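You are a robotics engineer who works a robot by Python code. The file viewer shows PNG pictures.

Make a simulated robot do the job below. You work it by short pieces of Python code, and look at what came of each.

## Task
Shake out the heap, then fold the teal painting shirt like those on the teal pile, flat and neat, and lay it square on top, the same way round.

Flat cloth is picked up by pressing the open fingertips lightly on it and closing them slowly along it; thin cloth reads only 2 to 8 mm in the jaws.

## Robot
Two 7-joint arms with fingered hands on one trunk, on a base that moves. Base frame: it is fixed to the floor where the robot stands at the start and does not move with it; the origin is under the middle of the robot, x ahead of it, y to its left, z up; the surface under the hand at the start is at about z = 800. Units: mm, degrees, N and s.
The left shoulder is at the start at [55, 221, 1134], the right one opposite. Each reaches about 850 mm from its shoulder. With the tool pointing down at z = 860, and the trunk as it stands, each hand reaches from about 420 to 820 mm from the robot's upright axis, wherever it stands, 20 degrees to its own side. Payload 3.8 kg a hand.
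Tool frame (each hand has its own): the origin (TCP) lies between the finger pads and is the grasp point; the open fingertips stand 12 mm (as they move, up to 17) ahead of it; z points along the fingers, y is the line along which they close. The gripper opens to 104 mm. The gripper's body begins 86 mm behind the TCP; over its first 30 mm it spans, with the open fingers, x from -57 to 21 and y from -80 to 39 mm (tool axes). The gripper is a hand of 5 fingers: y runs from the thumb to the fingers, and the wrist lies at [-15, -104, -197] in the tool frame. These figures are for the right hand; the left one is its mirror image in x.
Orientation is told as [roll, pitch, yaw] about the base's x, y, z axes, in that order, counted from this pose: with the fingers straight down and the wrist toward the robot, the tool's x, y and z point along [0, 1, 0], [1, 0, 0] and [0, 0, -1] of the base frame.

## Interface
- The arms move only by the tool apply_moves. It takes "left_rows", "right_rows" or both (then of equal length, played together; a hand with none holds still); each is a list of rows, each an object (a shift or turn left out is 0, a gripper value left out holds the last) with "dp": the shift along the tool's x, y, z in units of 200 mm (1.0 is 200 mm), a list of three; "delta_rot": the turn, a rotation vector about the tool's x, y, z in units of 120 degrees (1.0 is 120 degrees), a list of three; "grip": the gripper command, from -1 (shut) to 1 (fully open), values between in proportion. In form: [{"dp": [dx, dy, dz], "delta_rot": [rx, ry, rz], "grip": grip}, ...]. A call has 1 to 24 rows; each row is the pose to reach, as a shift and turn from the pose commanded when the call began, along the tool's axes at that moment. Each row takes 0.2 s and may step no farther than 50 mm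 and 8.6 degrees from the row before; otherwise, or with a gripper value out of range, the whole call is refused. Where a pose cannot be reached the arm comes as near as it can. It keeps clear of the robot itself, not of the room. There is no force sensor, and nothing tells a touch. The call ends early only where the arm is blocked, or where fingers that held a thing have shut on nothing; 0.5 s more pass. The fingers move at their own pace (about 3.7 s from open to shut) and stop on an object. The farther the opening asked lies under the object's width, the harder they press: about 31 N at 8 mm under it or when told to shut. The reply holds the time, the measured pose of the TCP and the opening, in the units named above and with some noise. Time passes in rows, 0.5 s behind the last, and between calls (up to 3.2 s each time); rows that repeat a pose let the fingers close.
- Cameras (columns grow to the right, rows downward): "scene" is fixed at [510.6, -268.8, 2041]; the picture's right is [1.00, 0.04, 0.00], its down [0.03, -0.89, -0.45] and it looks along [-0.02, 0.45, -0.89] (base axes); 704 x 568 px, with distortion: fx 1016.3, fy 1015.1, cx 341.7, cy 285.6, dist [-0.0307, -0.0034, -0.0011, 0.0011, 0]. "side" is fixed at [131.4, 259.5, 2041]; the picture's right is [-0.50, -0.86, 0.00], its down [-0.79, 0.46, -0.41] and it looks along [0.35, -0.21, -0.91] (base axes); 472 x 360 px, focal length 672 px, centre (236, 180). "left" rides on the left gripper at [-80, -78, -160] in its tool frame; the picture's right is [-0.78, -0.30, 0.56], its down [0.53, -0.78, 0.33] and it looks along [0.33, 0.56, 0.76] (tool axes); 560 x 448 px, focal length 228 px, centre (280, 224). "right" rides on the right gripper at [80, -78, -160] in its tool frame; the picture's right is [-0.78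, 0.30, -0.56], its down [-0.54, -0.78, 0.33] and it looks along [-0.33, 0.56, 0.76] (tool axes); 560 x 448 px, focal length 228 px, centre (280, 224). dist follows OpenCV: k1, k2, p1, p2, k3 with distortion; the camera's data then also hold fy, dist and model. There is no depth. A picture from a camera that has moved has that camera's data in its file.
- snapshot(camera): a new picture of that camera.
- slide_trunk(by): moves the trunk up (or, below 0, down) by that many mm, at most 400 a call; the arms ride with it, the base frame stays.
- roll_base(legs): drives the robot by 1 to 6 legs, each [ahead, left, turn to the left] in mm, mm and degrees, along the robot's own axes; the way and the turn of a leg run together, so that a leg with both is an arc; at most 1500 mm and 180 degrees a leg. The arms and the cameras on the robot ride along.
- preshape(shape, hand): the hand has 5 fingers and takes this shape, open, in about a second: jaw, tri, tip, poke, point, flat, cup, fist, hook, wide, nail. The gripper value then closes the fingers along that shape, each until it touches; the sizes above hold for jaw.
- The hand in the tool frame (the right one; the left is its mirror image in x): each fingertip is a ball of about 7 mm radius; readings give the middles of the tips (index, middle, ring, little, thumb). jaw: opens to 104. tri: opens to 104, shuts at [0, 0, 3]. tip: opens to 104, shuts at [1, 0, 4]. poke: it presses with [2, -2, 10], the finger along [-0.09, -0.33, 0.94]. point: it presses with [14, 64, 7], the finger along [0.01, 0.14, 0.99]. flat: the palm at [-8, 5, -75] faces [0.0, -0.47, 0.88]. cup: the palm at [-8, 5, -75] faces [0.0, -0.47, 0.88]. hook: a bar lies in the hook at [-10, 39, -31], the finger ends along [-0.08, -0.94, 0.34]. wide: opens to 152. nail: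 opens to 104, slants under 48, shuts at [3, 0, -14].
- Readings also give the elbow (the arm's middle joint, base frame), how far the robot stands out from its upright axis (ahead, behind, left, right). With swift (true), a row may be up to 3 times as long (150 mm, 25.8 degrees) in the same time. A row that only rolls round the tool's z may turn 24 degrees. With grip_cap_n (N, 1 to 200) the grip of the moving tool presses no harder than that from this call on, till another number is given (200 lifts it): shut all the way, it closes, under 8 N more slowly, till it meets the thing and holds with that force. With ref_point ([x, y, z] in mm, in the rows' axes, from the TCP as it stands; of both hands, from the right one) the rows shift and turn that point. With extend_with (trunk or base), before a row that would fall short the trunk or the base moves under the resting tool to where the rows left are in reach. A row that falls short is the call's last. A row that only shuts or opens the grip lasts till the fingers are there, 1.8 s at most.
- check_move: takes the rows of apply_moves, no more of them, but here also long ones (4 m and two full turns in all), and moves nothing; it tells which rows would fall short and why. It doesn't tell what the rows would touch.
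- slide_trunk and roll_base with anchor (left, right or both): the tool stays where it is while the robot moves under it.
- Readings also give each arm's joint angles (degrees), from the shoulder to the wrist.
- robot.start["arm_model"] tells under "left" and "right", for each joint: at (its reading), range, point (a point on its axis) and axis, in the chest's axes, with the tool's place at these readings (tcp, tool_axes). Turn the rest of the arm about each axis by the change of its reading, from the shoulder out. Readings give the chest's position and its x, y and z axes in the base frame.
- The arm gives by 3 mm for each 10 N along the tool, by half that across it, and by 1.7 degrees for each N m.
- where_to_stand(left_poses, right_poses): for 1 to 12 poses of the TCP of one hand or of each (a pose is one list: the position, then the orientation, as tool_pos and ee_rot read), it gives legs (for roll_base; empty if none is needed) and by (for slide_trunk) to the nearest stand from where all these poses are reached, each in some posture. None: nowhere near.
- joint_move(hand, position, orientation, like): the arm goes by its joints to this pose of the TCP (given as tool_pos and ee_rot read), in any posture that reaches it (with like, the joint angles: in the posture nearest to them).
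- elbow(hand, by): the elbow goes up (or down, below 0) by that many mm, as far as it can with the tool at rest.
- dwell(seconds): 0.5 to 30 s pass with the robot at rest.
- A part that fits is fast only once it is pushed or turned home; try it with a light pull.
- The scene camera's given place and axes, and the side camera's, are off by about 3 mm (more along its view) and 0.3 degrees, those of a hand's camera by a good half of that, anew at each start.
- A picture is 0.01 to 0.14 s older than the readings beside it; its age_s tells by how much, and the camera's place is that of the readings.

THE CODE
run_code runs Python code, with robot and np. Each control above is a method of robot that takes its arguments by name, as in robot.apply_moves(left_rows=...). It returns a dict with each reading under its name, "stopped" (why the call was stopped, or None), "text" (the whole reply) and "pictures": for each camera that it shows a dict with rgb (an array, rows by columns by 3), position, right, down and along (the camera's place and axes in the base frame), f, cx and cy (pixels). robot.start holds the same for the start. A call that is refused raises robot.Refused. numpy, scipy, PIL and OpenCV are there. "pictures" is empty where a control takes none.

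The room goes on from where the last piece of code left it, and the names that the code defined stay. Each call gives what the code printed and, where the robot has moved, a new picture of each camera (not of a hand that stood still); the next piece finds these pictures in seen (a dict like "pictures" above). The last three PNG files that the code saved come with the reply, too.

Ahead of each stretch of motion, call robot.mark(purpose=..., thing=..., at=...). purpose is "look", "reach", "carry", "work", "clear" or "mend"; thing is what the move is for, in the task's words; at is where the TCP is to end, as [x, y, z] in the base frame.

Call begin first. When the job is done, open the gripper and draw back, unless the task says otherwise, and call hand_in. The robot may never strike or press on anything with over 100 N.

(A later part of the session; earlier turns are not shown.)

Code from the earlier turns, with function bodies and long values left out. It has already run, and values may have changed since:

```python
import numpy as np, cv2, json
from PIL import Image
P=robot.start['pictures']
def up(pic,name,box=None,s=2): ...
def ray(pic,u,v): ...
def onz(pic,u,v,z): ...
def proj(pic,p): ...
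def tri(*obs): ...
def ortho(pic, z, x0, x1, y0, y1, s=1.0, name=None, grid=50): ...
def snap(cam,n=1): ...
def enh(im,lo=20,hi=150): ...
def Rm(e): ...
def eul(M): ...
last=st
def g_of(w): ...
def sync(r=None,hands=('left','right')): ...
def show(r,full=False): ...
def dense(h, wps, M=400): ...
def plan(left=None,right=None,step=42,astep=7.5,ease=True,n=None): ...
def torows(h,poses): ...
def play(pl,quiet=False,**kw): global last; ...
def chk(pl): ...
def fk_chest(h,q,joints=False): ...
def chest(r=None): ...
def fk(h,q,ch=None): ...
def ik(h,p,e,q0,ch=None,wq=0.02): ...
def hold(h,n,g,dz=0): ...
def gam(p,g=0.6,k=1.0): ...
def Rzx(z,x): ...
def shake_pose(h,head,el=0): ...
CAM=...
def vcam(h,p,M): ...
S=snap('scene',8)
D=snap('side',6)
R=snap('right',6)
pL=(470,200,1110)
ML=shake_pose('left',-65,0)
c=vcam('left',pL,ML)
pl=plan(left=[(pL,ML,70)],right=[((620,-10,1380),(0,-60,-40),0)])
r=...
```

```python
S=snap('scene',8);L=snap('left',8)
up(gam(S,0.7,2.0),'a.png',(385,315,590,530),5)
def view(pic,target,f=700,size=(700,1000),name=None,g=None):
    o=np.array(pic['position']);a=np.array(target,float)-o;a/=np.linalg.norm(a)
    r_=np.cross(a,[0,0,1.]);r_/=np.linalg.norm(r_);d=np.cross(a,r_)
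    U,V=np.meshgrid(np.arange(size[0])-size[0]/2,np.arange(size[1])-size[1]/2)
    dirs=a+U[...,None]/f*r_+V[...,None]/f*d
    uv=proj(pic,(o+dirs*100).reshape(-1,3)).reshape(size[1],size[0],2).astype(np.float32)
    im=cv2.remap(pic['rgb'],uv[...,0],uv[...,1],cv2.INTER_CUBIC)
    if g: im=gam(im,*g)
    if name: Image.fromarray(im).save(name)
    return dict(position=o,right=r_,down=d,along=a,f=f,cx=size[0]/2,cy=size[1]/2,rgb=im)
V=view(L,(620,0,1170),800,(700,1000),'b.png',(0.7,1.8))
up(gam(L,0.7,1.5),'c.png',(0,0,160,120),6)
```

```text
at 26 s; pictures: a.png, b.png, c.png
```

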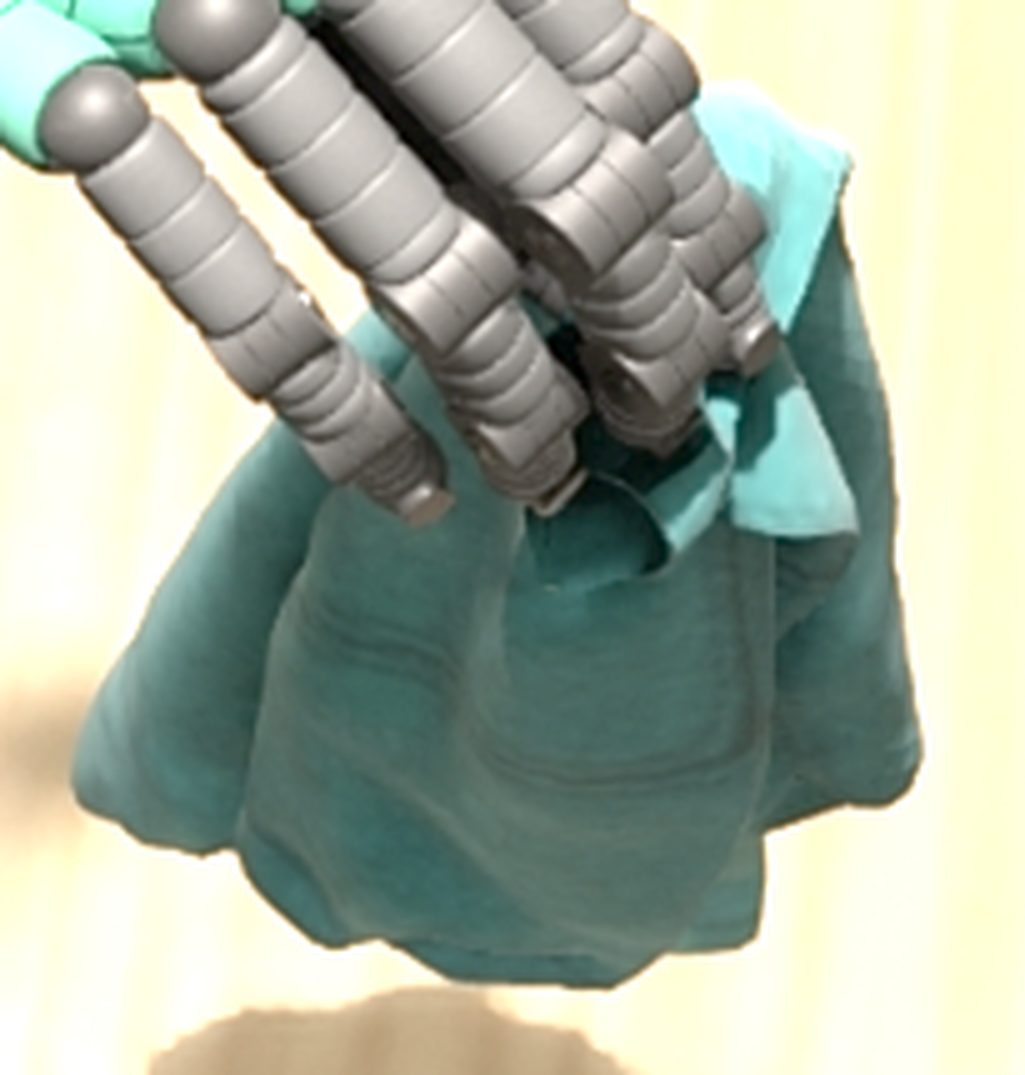

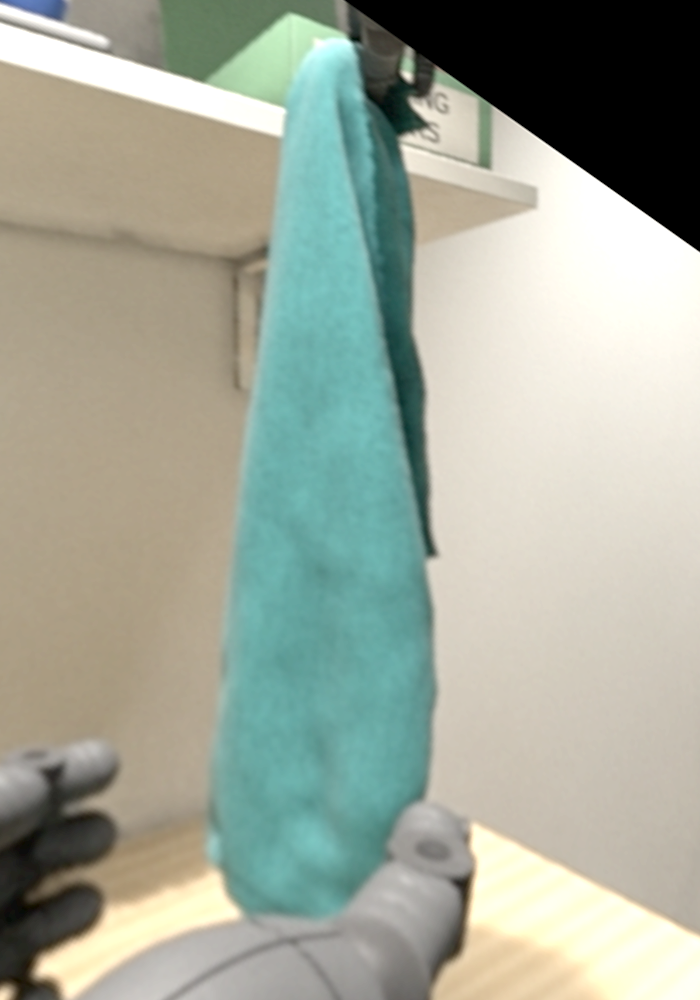

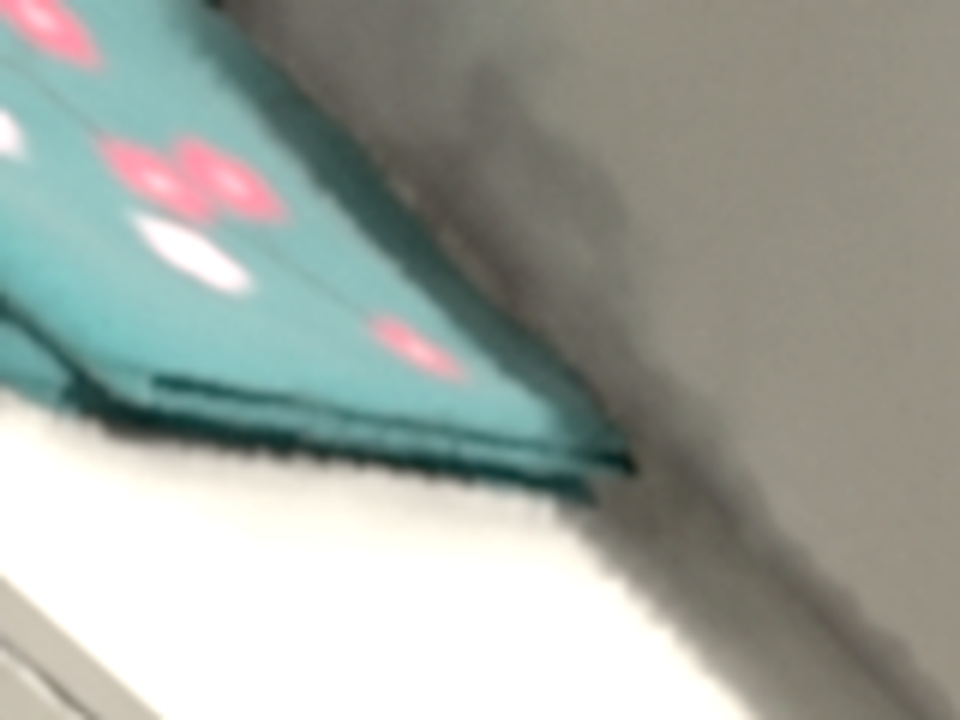

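```python
R1=R; R2=snap('right',4)
up(gam(R1,0.7,1.3),'a.png',None,2);up(gam(R2,0.7,1.3),'b.png',None,2);up(gam(L,0.7,1.3),'c.png',None,2)
U=np.array([np.cos(np.radians(-10.1)),np.sin(np.radians(-10.1)),0]);Vv=np.array([-U[1],U[0],0])
def uv(p): p=np.array(p,float);return np.array([p@U,p@Vv,p[2]]).round(1)
def xy(u,v,z): return u*U+v*Vv+np.array([0,0,z])
for p in [(512.7,432.9,800),(384,-302,795),(1107,326,797),(768,396,800)]: print(uv(p))
L1=L;S1=S
```

```text
[428.8 516.1 800. ]
[ 431. -230.  795.]
[1032.7  515.1  797. ]
[686.7 524.5 800. ]
at 30 s; pictures: a.png, b.png, c.png
```

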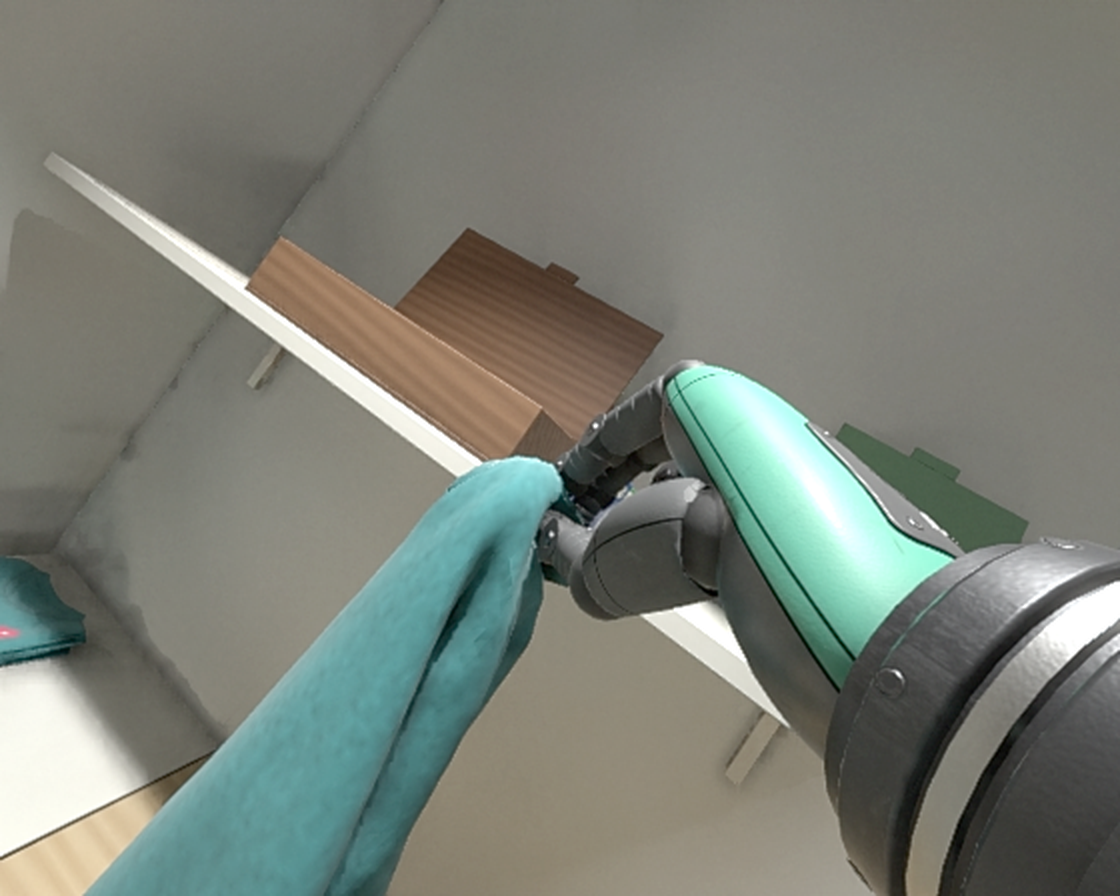

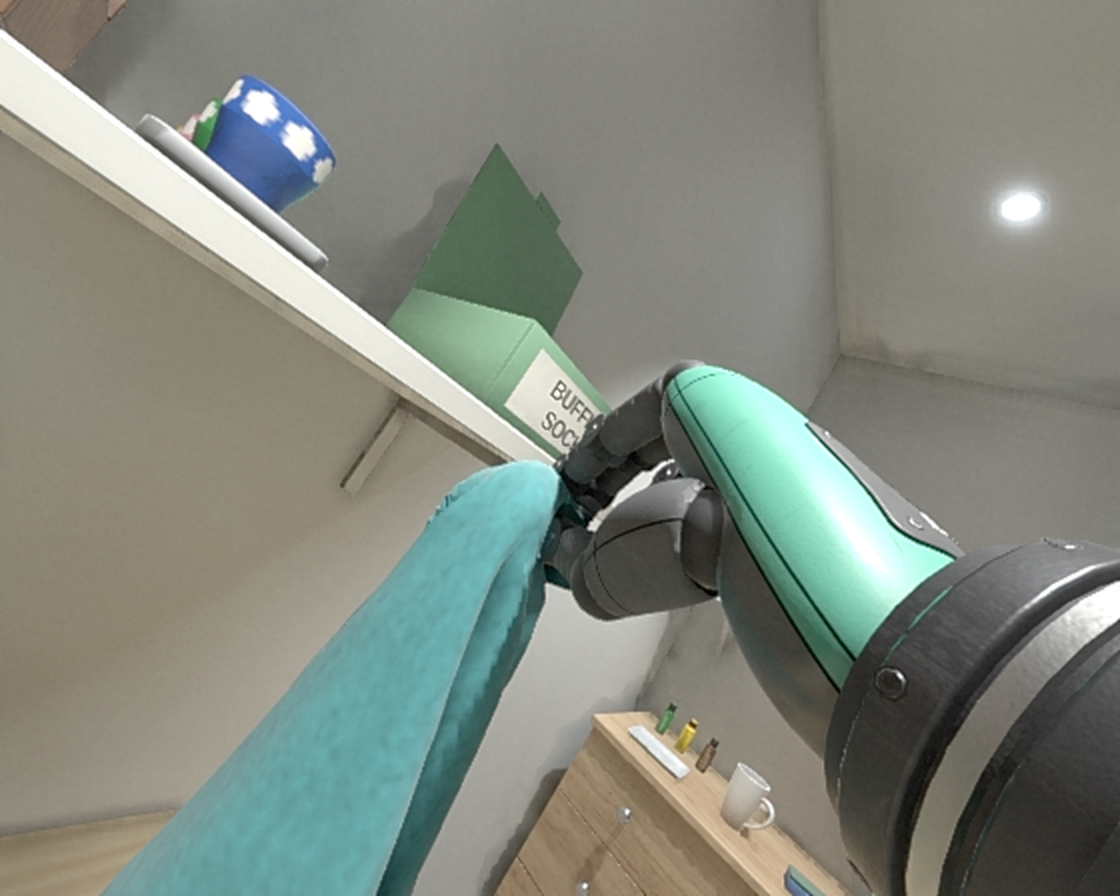

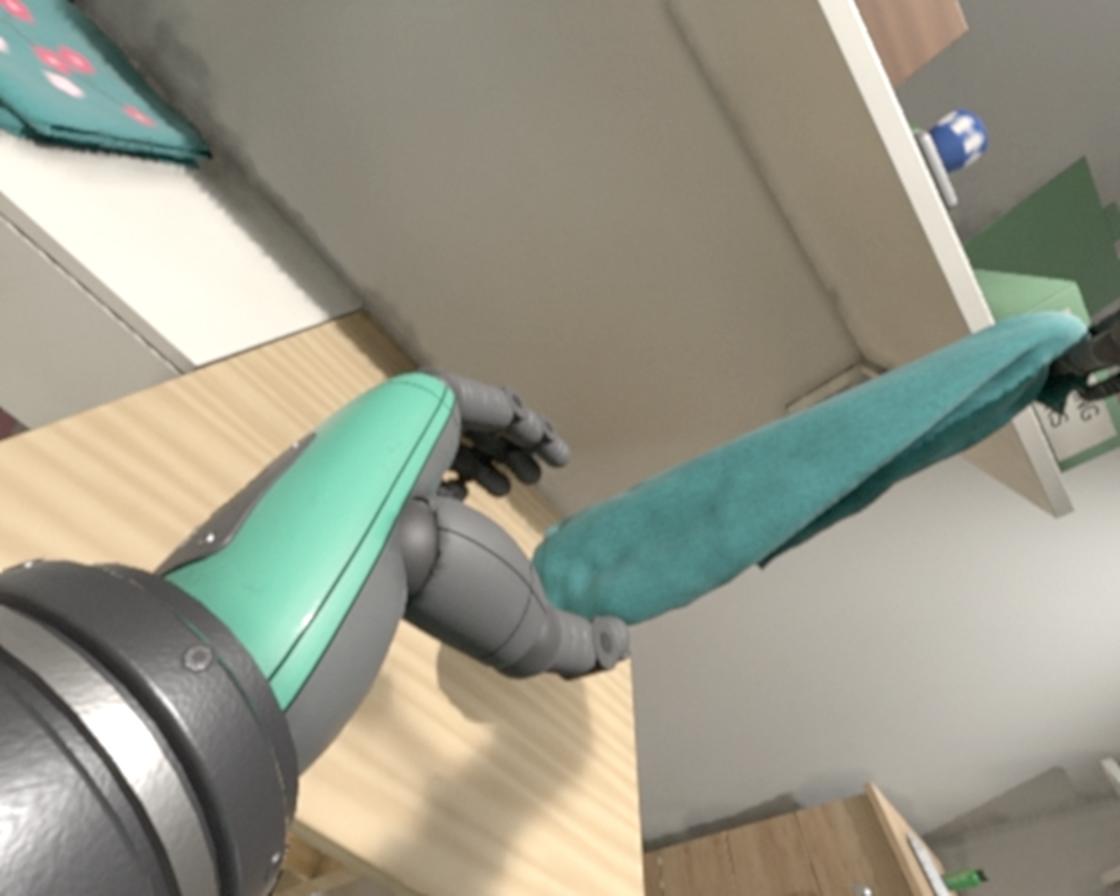

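```python
def line_uz(obs):
    # horizontal line parallel to the wall: solve for (u,z)
    A=[];b=[]
    for pic,a,c in obs:
        o,d=ray(pic,a,c);ou,du=o@U,d@U;n=np.array([d[2],-du]);n/=np.linalg.norm(n);A.append(n);b.append(n@[ou,o[2]])
    s=np.linalg.lstsq(np.array(A),np.array(b),rcond=None)[0];return s.round(),(np.array(A)@s-b).round(1)
print('shelf lower front edge',line_uz([(R1,22,82),(R1,200,220),(R2,0,52),(R2,200,190),(L1,409,0),(L1,528,258)]))
print('cup flower/box corner',uv(tri((R2,248,72),(L1,542,79))[0]),uv(tri((R2,267,159),(L1,539,141))[0]))
# pile
S0=P['scene']
for n,ob in dict(pink=((S0,664.3,93.5),(L1,32.5,42)),red=((S0,679,78.7),(L1,26.5,30.5)),red2=((S0,700,76.7),(L1,39,30.5)),red3=((S0,690,47.3),(L1,6.5,3.5))).items():
    p,e=tri(*ob);print(n,p,uv(p),e)
p,e=tri((L1,105,77),(R1,43,316));print('far right corner',p,uv(p),e)
def ortho_t(pic,z,u0,u1,v0,v1,s=1.0,name=None,grid=50,g=None):
    q=dict(pic);T=np.array([U,Vv,[0,0,1]])
    for k in('position','right','down','along'): q[k]=T@np.array(pic[k])
    if g: q['rgb']=gam(pic,*g)
    return ortho(q,z,u0,u1,v0,v1,s,name,grid)
ims=[ortho_t(p,822,660,1060,700,1060,1.5,None,50,(0.7,1.4)) for p in (S1,L1,R1,P['left'])]
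Image.fromarray(np.vstack([np.hstack(ims[:2]),np.hstack(ims[2:])])).save('a.png')
```

```text
shelf lower front edge (array([ 724., 1402.]), array([ 2.4, -2.8,  0.5,  0.3, -3.4,  3. ]))
cup flower/box corner [ 870.2  100.4 1616.1] [ 736.9   65.8 1490. ]
pink [950.3 662.3 840. ] [819.4 818.7 840. ] [5.7, 5.7]
red [976.6 692.9 836.3] [840.  853.4 836.3] [6.2, 6.2]
red2 [1006.4  693.7  840.9] [869.2 859.4 840.9] [6.6, 6.6]
red3 [999.  749.1 840. ] [852.2 912.7 840. ] [7.0, 7.0]
far right corner [1083.9  585.8  832. ] [964.4 766.8 832. ] [5.5, 5.5]
at 30 s; pictures: a.png
```

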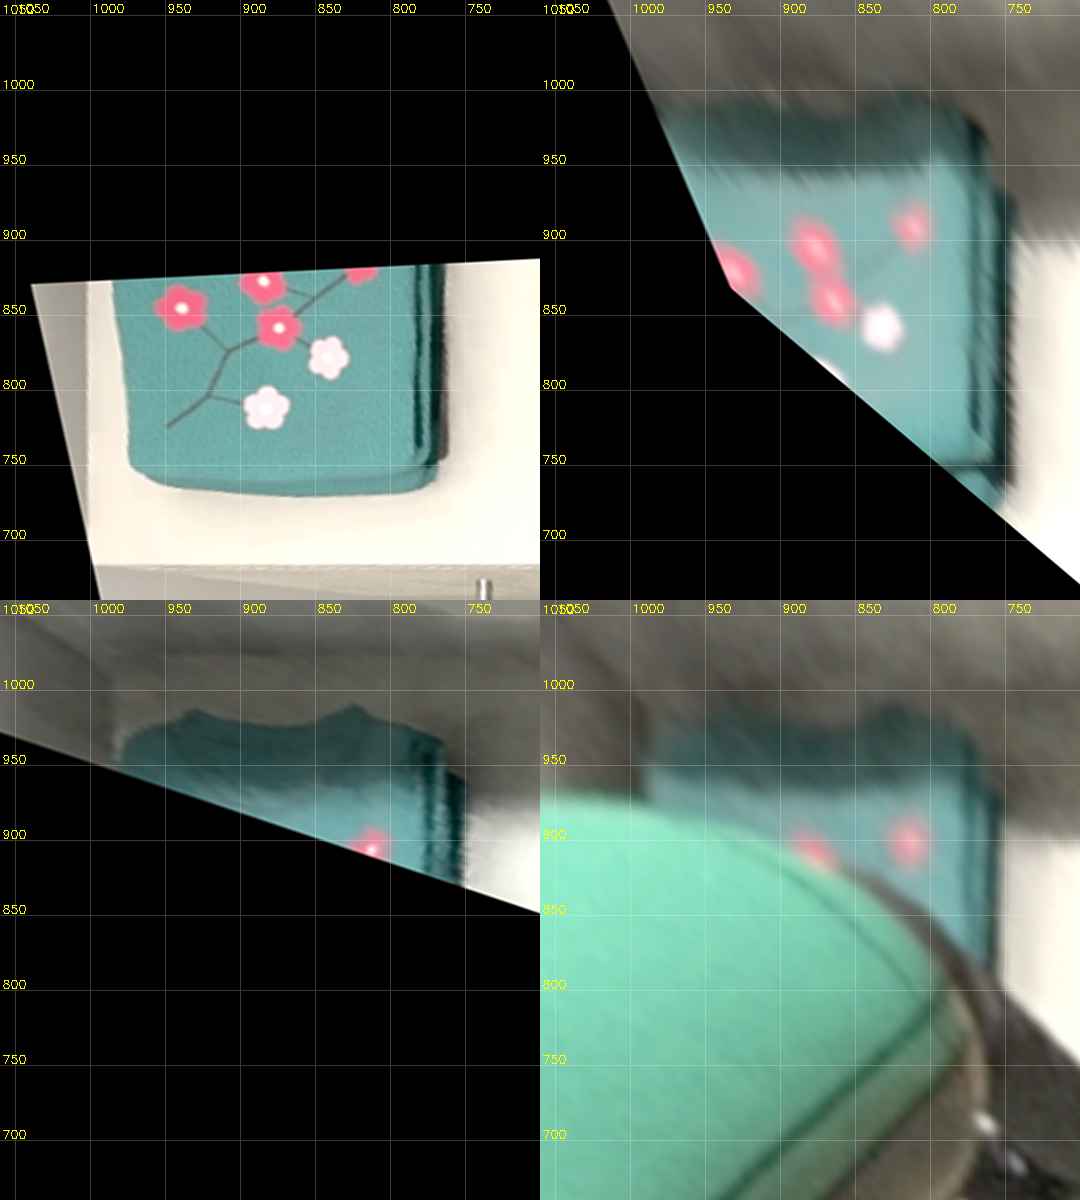

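```python
pl=plan(left=[((480,300,1090),(-45,0,15),70),((520,380,1050),(0,0,-10),50),(None,),(None,),(None,)],
        right=[((650,-10,1290),(0,-55,0),0),((815,0,1245),(0,-50,35),0),((805,5,1195),(0,-45,35),0),((640,30,1020),(0,-25,35),0),((490,55,870),(0,-5,35),0)])
r=chk(pl)
q=np.array(last['right_joint angles'])
for p,M,g in pl['right'][::2]:
    q,e=ik('right',p,M,q,wq=0.05);J=fk('right',q)[2]
    print(uv(p),q,e,'wrist',uv(J[5]),'cam',uv(p+M@CAM['right'][0]),'knuckle',uv(p+M@np.array([0,50,-40])))
```

```text
27 rows: every row is in reach
left fingertips at the last pose, as now bent (base frame): [[560.0, 367.0, 1046.0], [563.0, 384.0, 1046.0], [567.0, 399.0, 1050.0], [571.0, 415.0, 1063.0], [477.0, 387.0, 1047.0]]
right fingertips at the last pose, as now bent (base frame): [[499.0, 66.0, 866.0], [506.0, 53.0, 866.0], [509.0, 35.0, 871.0], [519.0, 23.0, 883.0], [489.0, 54.0, 871.0]]
[ 612.4   98.9 1371.2] [ 139.1   -4.  -100.2   62.3 -147.3  101.3  -99.7] 0.0 wrist [ 406.3  186.2 1380.8] cam [ 489.9  250.3 1384.6] knuckle [ 604.2  103.2 1434.5]
[ 617.7   99.9 1338.1] [ 137.2    7.8  -98.3   80.1 -147.8   94.8  -95.2] 0.0 wrist [ 398.   140.1 1354.1] cam [ 465.7  220.9 1356. ] knuckle [ 610.6  102.2 1401.6]
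[ 628.5  101.8 1309.9] [ 134.4   17.7  -97.6   90.8 -149.5   83.4  -93.4] 0.0 wrist [ 406.2   92.9 1332.2] cam [ 454.3  186.8 1332.9] knuckle [ 622.8  102.4 1373.7]
[ 642.9  104.4 1288.8] [ 131.2   26.   -97.1   95.8 -150.9   68.4  -94.1] 0.0 wrist [ 427.9   48.1 1317.1] cam [ 455.3  150.  1316.9] knuckle [ 639.   103.7 1352.7]
[ 685.1  113.  1276.9] [ 127.4   27.9  -97.5   88.3 -150.1   49.9  -98.8] 0.0 wrist [ 483.7   21.1 1310.4] cam [ 493.1  126.2 1308.9] knuckle [ 682.8  112.5 1340.9]
[ 748.4  127.1 1268.7] [ 124.6   22.4 -100.9   68.1 -138.5   26.1 -111.2] 0.1 wrist [ 566.7    2.8 1307.1] cam [ 557.7  107.5 1305. ] knuckle [ 747.5  127.1 1332.7]
[ 795.9  139.6 1255.4] [ 114.4   13.4  -88.3   43.5  -91.6   16.4 -172. ] 5.5 wrist [ 632.9  -10.7 1296.7] cam [ 612.2   88.  1296.3] knuckle [ 796.4  140.3 1319.4]
[ 794.   145.7 1202.8] [ 112.    15.1  -91.5   47.6  -90.1   15.9 -172. ] 14.8 wrist [ 634.4   -6.6 1258. ] cam [ 617.9   82.4 1258.5] knuckle [ 798.3  150.1 1266.5]
[ 752.9  147.1 1133.9] [ 110.4   20.4  -94.2   58.6  -89.8   20.1 -170.7] 0.0 wrist [ 618.8   -8.3 1223. ] cam [ 582.7   89.7 1210.3] knuckle [ 762.9  157.1 1196.3]
[ 692.9  144.5 1079.5] [ 108.7   28.1  -94.7   77.8 -112.9   26.7 -146.2] 0.2 wrist [ 567.3   -3.4 1190.9] cam [ 529.5   93.9 1173.4] knuckle [ 707.8  159.4 1139.9]
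[ 631.5  141.9 1026.6] [ 106.4   32.5  -95.3   92.1 -123.8   34.7 -133.8] 0.1 wrist [ 515.4    3.7 1159. ] cam [ 476.1   99.4 1136.8] knuckle [ 651.   161.5 1084.4]
[574.3 141.  969.2] [ 104.2   33.3  -97.5  101.2 -128.    41.9 -126.9] 0.0 wrist [ 471.2   16.1 1124.2] cam [ 429.9  109.4 1096.6] knuckle [ 598.9  165.7 1022.8]
[516.5 140.3 912.3] [ 101.5   31.8 -100.3  107.5 -130.6   48.5 -121.1] 0.0 wrist [ 428.8   31.2 1086.9] cam [ 384.8  121.5 1055. ] knuckle [545.9 169.9 960.8]
[472.8 140.1 870. ] [  99.    29.4 -102.6  110.6 -132.    53.  -117. ] 0.0 wrist [ 397.5   43.7 1057.8] cam [ 351.4  131.6 1022.6] knuckle [505.5 172.9 914.2]
at 34 s; pictures: scene, side
```

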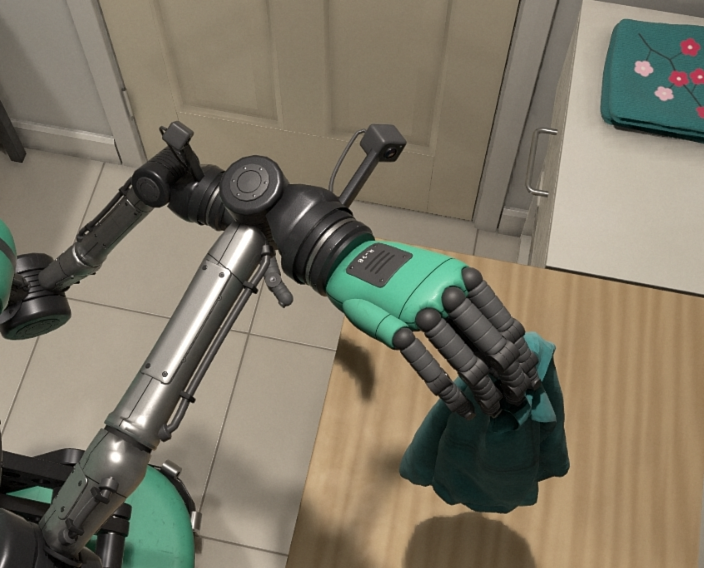

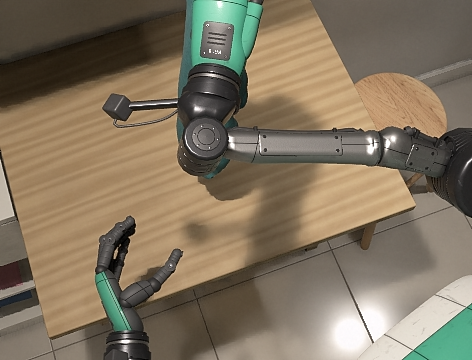

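```python
pl=plan(left=[((485,310,1090),(-40,0,10),60),((520,380,1050),(0,0,-10),50)],
        right=[((650,-10,1290),(0,-52,0),0),((810,10,1240),(0,-42,32),0)])
r=chk(pl)
if 'every row is in reach' in r['text']:
    robot.mark(purpose='work',thing='teal painting shirt: spread it out on the table',at=[490,55,870])
    r=play(pl)
```

```text
14 rows: right hand would fall short: row 14 (row 14: joint 7 at its end (1 is at the shoulder); short by 21.0 mm and 3.0 degrees; another posture of the arm reaches the last pose; with extend_with the robot looks for a place from which the rows are in reach)
left fingertips at the last pose, as now bent (base frame): [[560.0, 367.0, 1046.0], [563.0, 384.0, 1046.0], [567.0, 399.0, 1050.0], [571.0, 415.0, 1063.0], [477.0, 387.0, 1047.0]]
right fingertips at the last pose, as now bent (base frame): [[819.0, 21.0, 1246.0], [826.0, 7.0, 1245.0], [827.0, -11.0, 1244.0], [830.0, -28.0, 1254.0], [808.0, 9.0, 1240.0]]
at 37 s; pictures: scene, side
```

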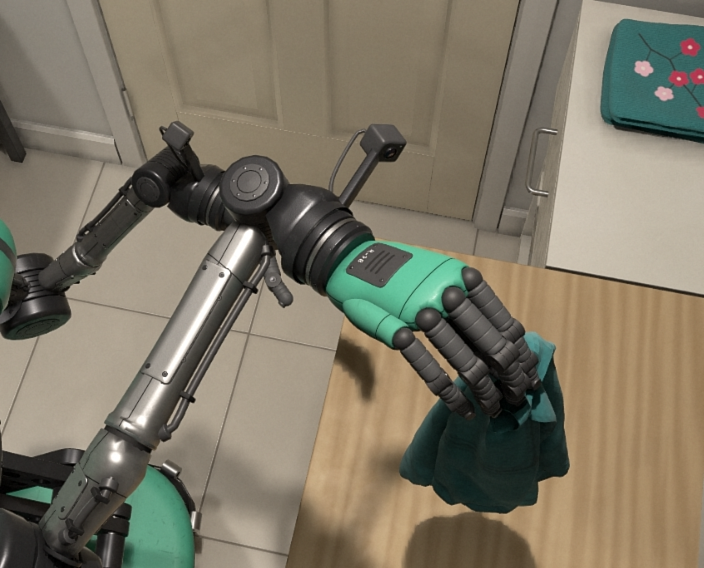

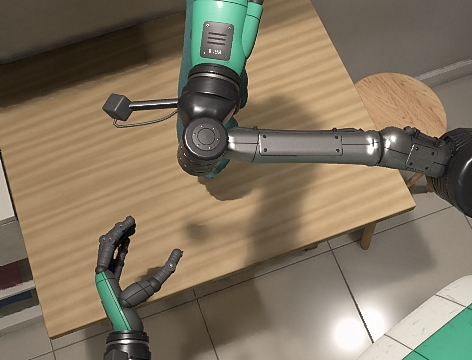

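```python
def go(pl,purpose,thing,**kw):
    n=len(next(iter(pl.values())));idx=np.unique(np.linspace(0,n-1,min(n,24)).round().astype(int))
    r=robot.check_move(**{h+'_rows':torows(h,[ps[i] for i in idx]) for h,ps in pl.items()})
    if 'every row is in reach' not in r['text']:
        print('NOT RUN',r['text']);return None
    h='right' if 'right' in pl else 'left'
    robot.mark(purpose=purpose,thing=thing,at=[round(float(x)) for x in pl[h][-1][0]])
    return play(pl,**kw)
pl=plan(left=[((485,310,1090),(-40,0,10),60),((520,380,1050),(0,0,-10),50)],
        right=[((650,-10,1290),(0,-55,0),0),((805,0,1240),(0,-52,32),0)])
r=go(pl,'work','teal painting shirt: spread it out on the table')
```

```text
["left joints allow a turn about the tool's z of: [90.0, -150.0]", "right joints allow a turn about the tool's z of: [80.0, -20.0]"]
t 44.2 stopped None
  left [519.7, 379.6, 1050.2] [-0.1, 0.3, -10.0] w 49.6 err [-0.3 -0.4  0.2] q [49.8, 63.6, -8.4, 104.2, 69.6, -91.6, 8.8] elb [164.2, 480.9, 1052.0]
  right [804.8, -0.9, 1239.9] [0.2, -52.0, 32.0] w 5.5 err [-0.2 -0.9 -0.1] q [131.3, 5.9, -141.2, 44.1, -115.4, -11.2, -99.9] elb [314.0, -233.0, 1271.9]
at 44 s; pictures: scene, right, left, side
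```

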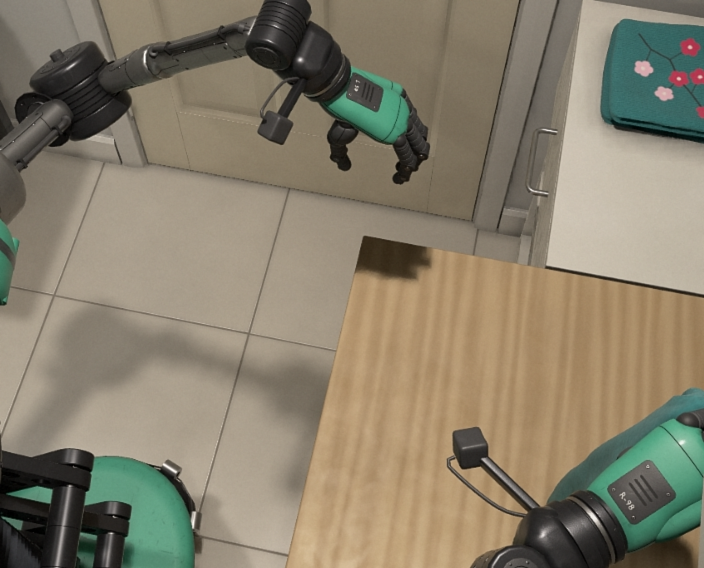

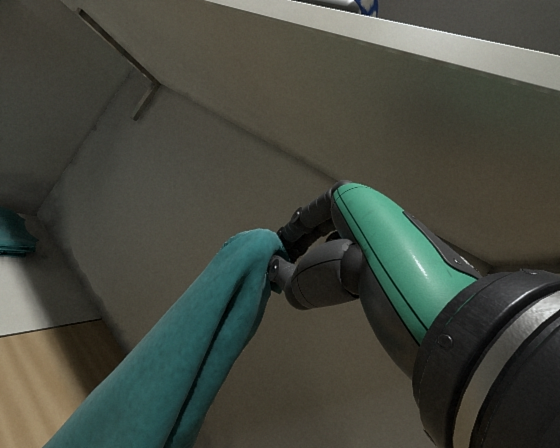

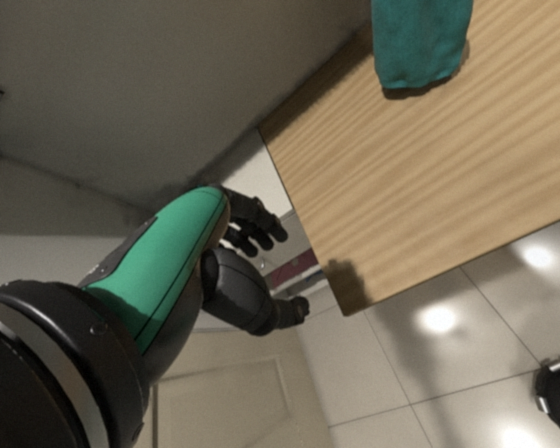

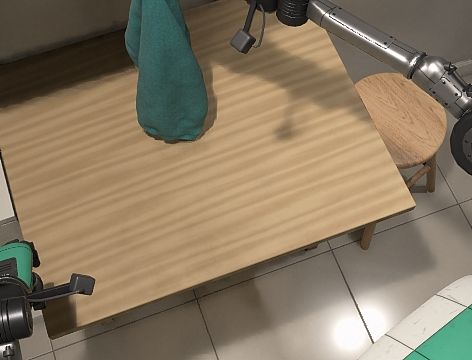

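```python
pl=plan(right=[((795,5,1185),(0,-48,32),0),((650,40,1010),(0,-25,32),0),((500,70,865),(0,-5,32),0)],step=36)
r=go(pl,'work','teal painting shirt: spread it out on the table')
```

```text
["right joints allow a turn about the tool's z of: [320.0, -30.0]"]
t 51.4 stopped None
  left [520.1, 379.8, 1050.2] [-0.2, 0.2, -10.0] w 49.6 err [ 0.1 -0.2  0.2] q [49.9, 63.6, -8.4, 104.2, 69.6, -91.6, 8.8] elb [164.2, 480.9, 1052.0]
  right [499.7, 69.7, 865.6] [-0.3, -5.1, 32.1] w 4.8 err [-0.3 -0.3  0.6] q [120.6, 15.9, -125.4, 107.0, -128.3, 39.2, -95.1] elb [327.9, -277.9, 1224.0]
at 51 s; pictures: scene, right, side
```

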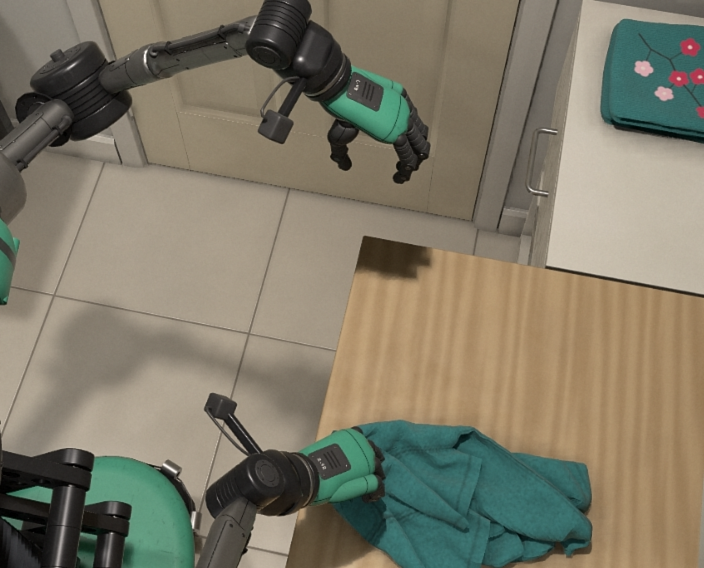

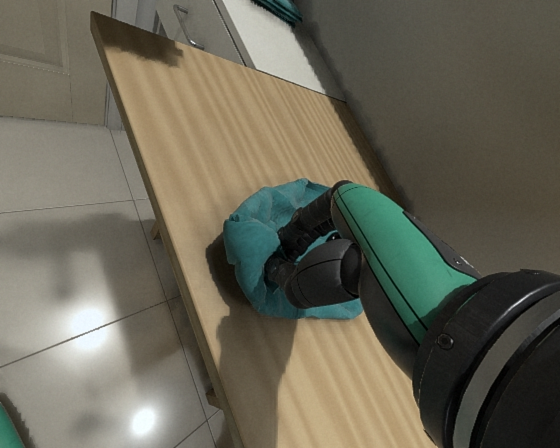

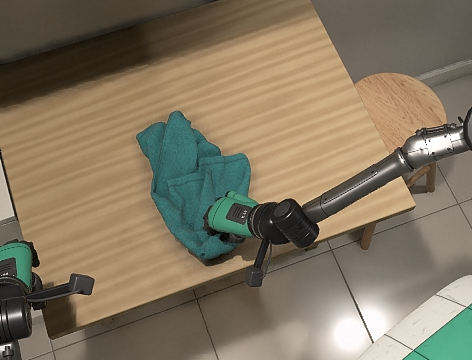

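```python
def loc(im,k=2.2,sig=9):
    g=im[...,1].astype(np.float32);m=cv2.GaussianBlur(g,(0,0),sig)
    o=np.clip(128+k*128*(g-m)/(m+8)+0.6*(m-100),0,255).astype(np.uint8);return np.dstack([o]*3)
S=snap('scene',8);D=snap('side',8)
a=ortho(S,815,440,850,-100,220,2.6,None,50);b=ortho(D,815,440,850,-100,220,2.6,None,50)
Image.fromarray(np.hstack([gam(a,0.8,1.5),gam(b,0.8,1.5)])).save('a.png')
up(enh(S['rgb'],45,130),'b.png',(320,405,610,568),5)
up(enh(D['rgb'],45,135),'c.png',(125,100,265,275),6)
```

```text
at 52 s; pictures: a.png, b.png, c.png
```

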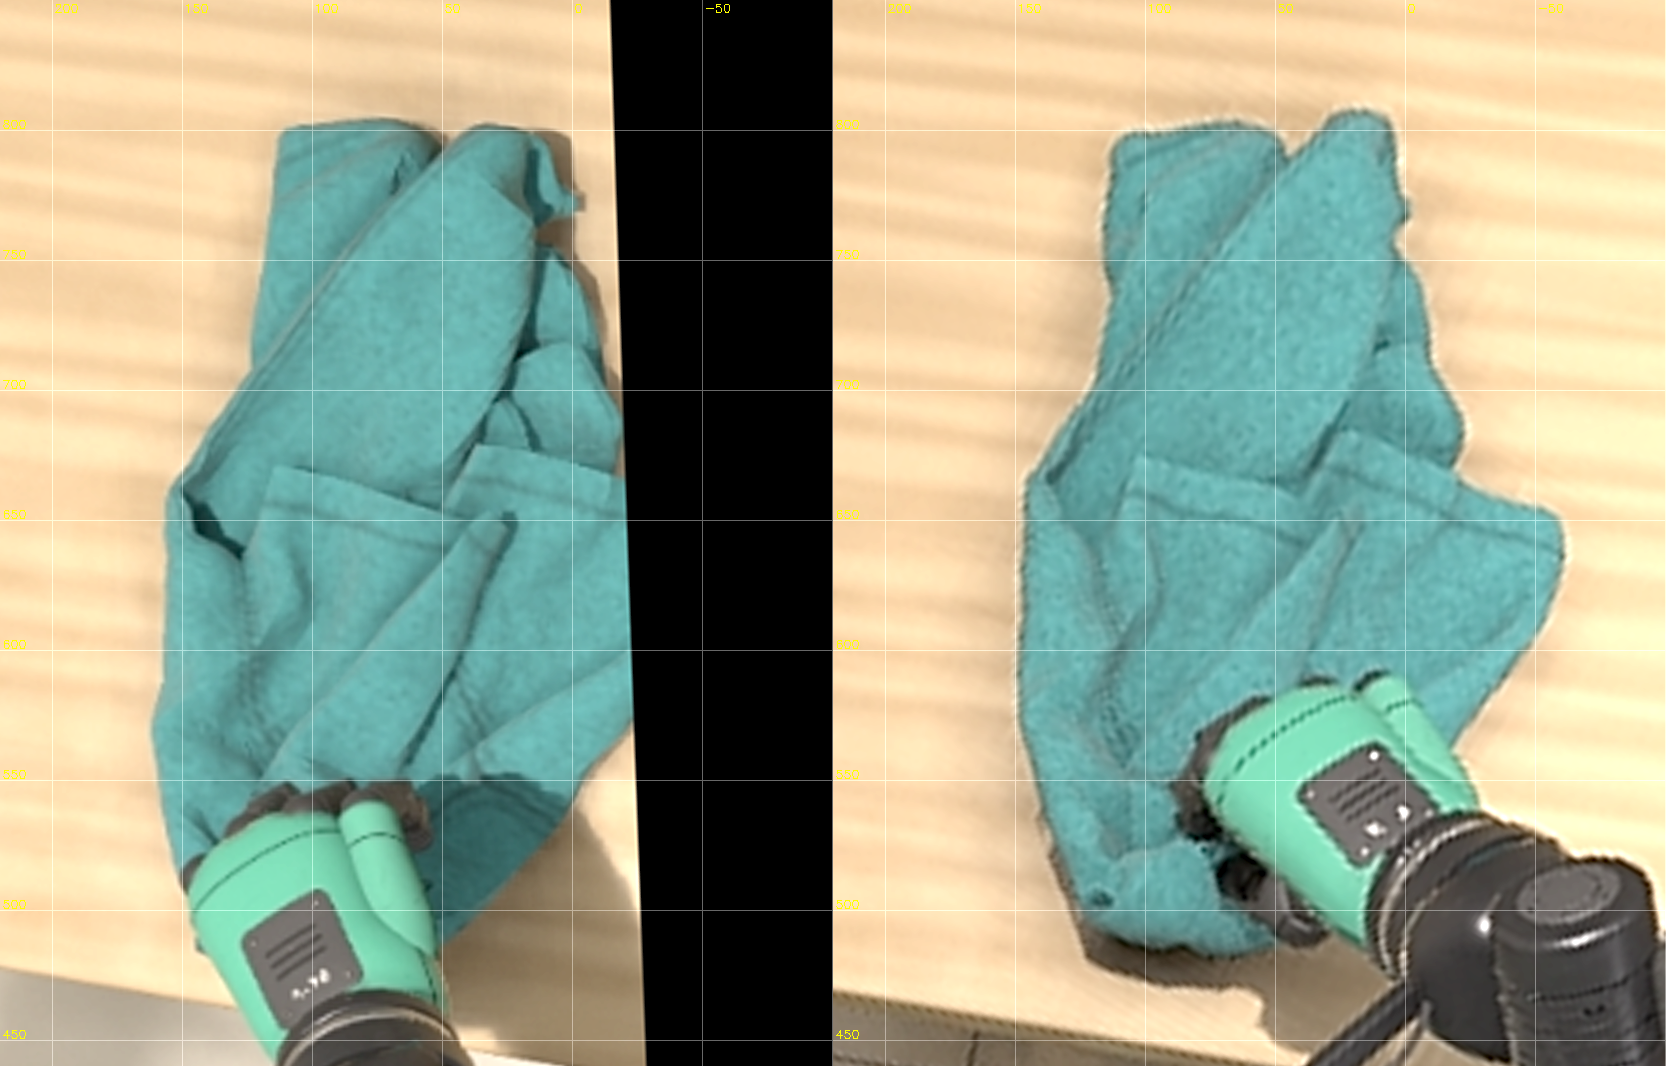

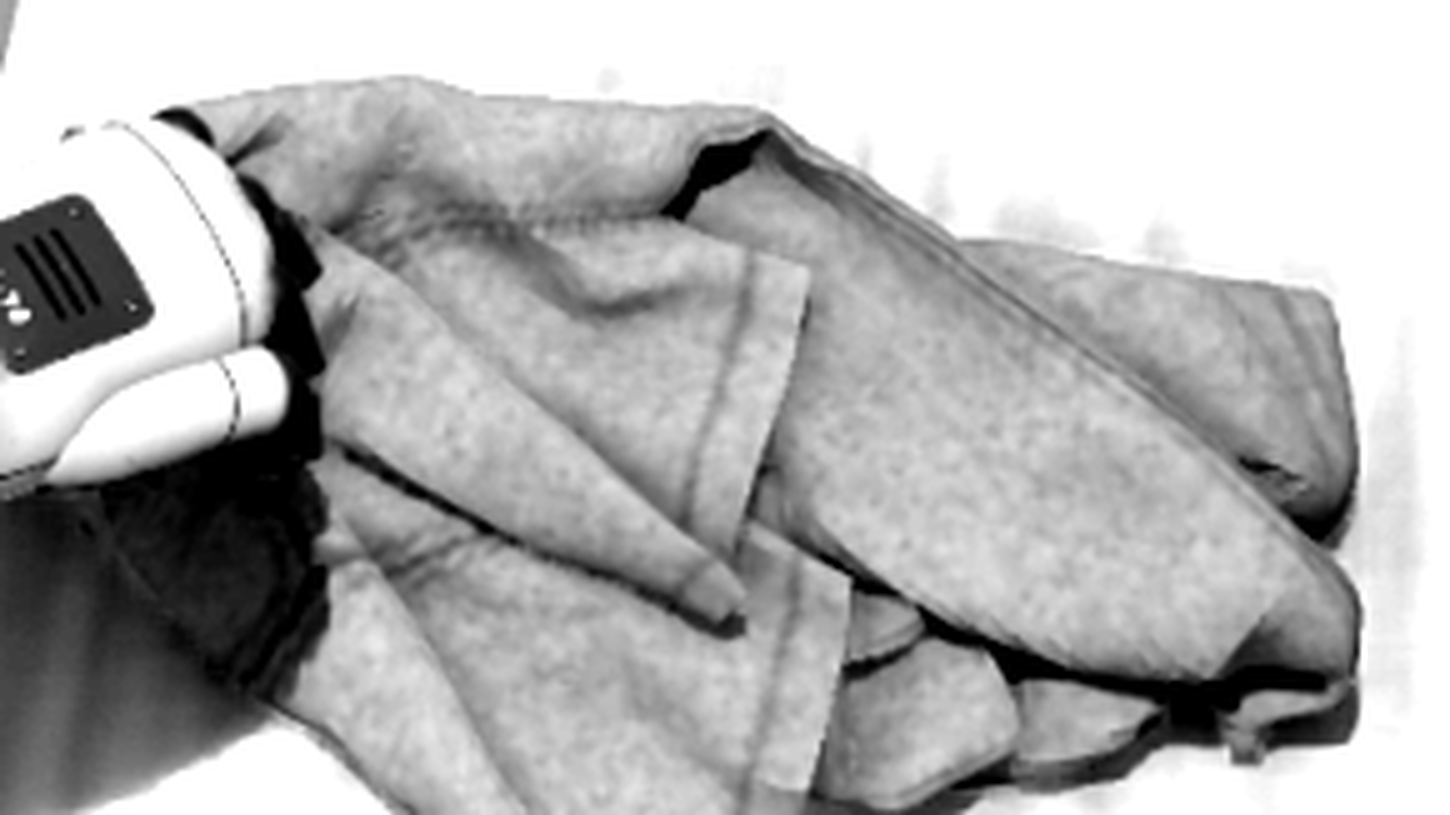

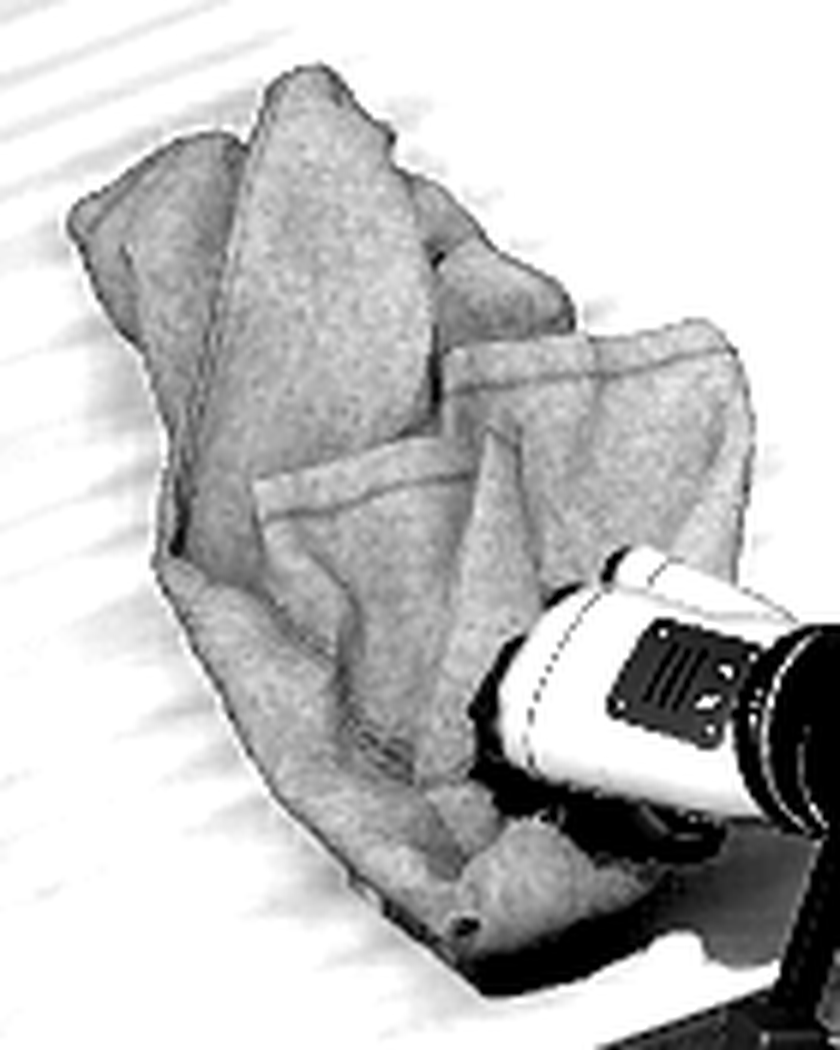

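```python
a=plan(right=[((478,64,842),(0,0,32),0)],step=15)
p,M,g=a['right'][-1]
a['right']+=[(p,M,g_of(36))]
r=go(a,'clear','collar of the teal painting shirt',quiet=True)
pl=plan(right=[((470,55,900),(0,0,32),40),((480,-10,1000),(0,0,32),40)])
r=go(pl,'clear','collar of the teal painting shirt')
```

```text
["right joints allow a turn about the tool's z of: [310.0, -20.0]"]
["right joints allow a turn about the tool's z of: [330.0, -20.0]"]
t 55.0 stopped None
  left [519.9, 379.8, 1049.8] [-0.3, 0.2, -10.0] w 49.6 err [-0.1 -0.2 -0.2] q [50.0, 63.6, -8.4, 104.1, 69.6, -91.7, 8.8] elb [165.1, 481.1, 1050.9]
  right [479.4, -10.5, 1000.6] [0.0, -0.2, 32.1] w 40.7 err [-0.6 -0.5  0.6] q [140.1, 33.8, -121.8, 116.7, -92.7, 44.2, -126.2] elb [258.1, -362.9, 1289.9]
at 55 s; pictures: scene, right, side
```

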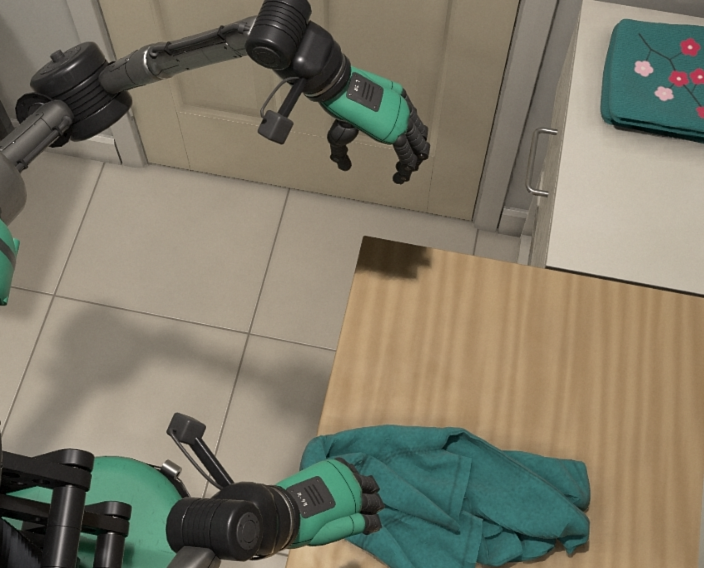

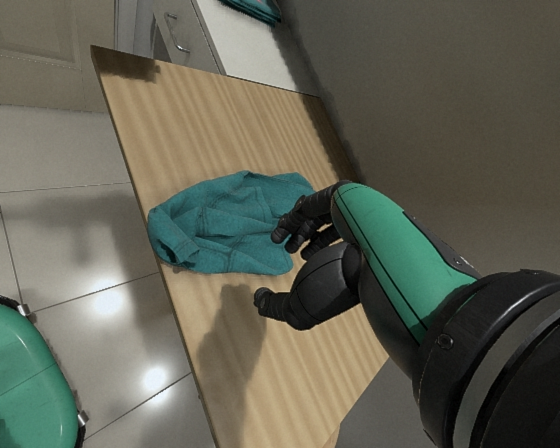

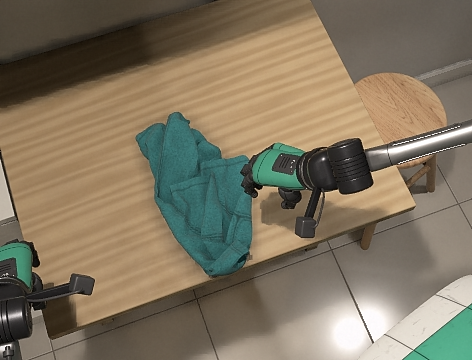

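```python
S=snap('scene',6);D=snap('side',8);R=snap('right',8)
ims=[gam(ortho(p,825,420,720,-80,180,2.4,None,50),0.8,1.5) for p in (S,D,R)]
Image.fromarray(np.hstack(ims)).save('a.png')
up(enh(R['rgb'],45,125),'b.png',(140,160,320,285),7)
up(enh(D['rgb'],45,135),'c.png',(125,100,265,285),6)
```

```text
at 55 s; pictures: a.png, b.png, c.png
```

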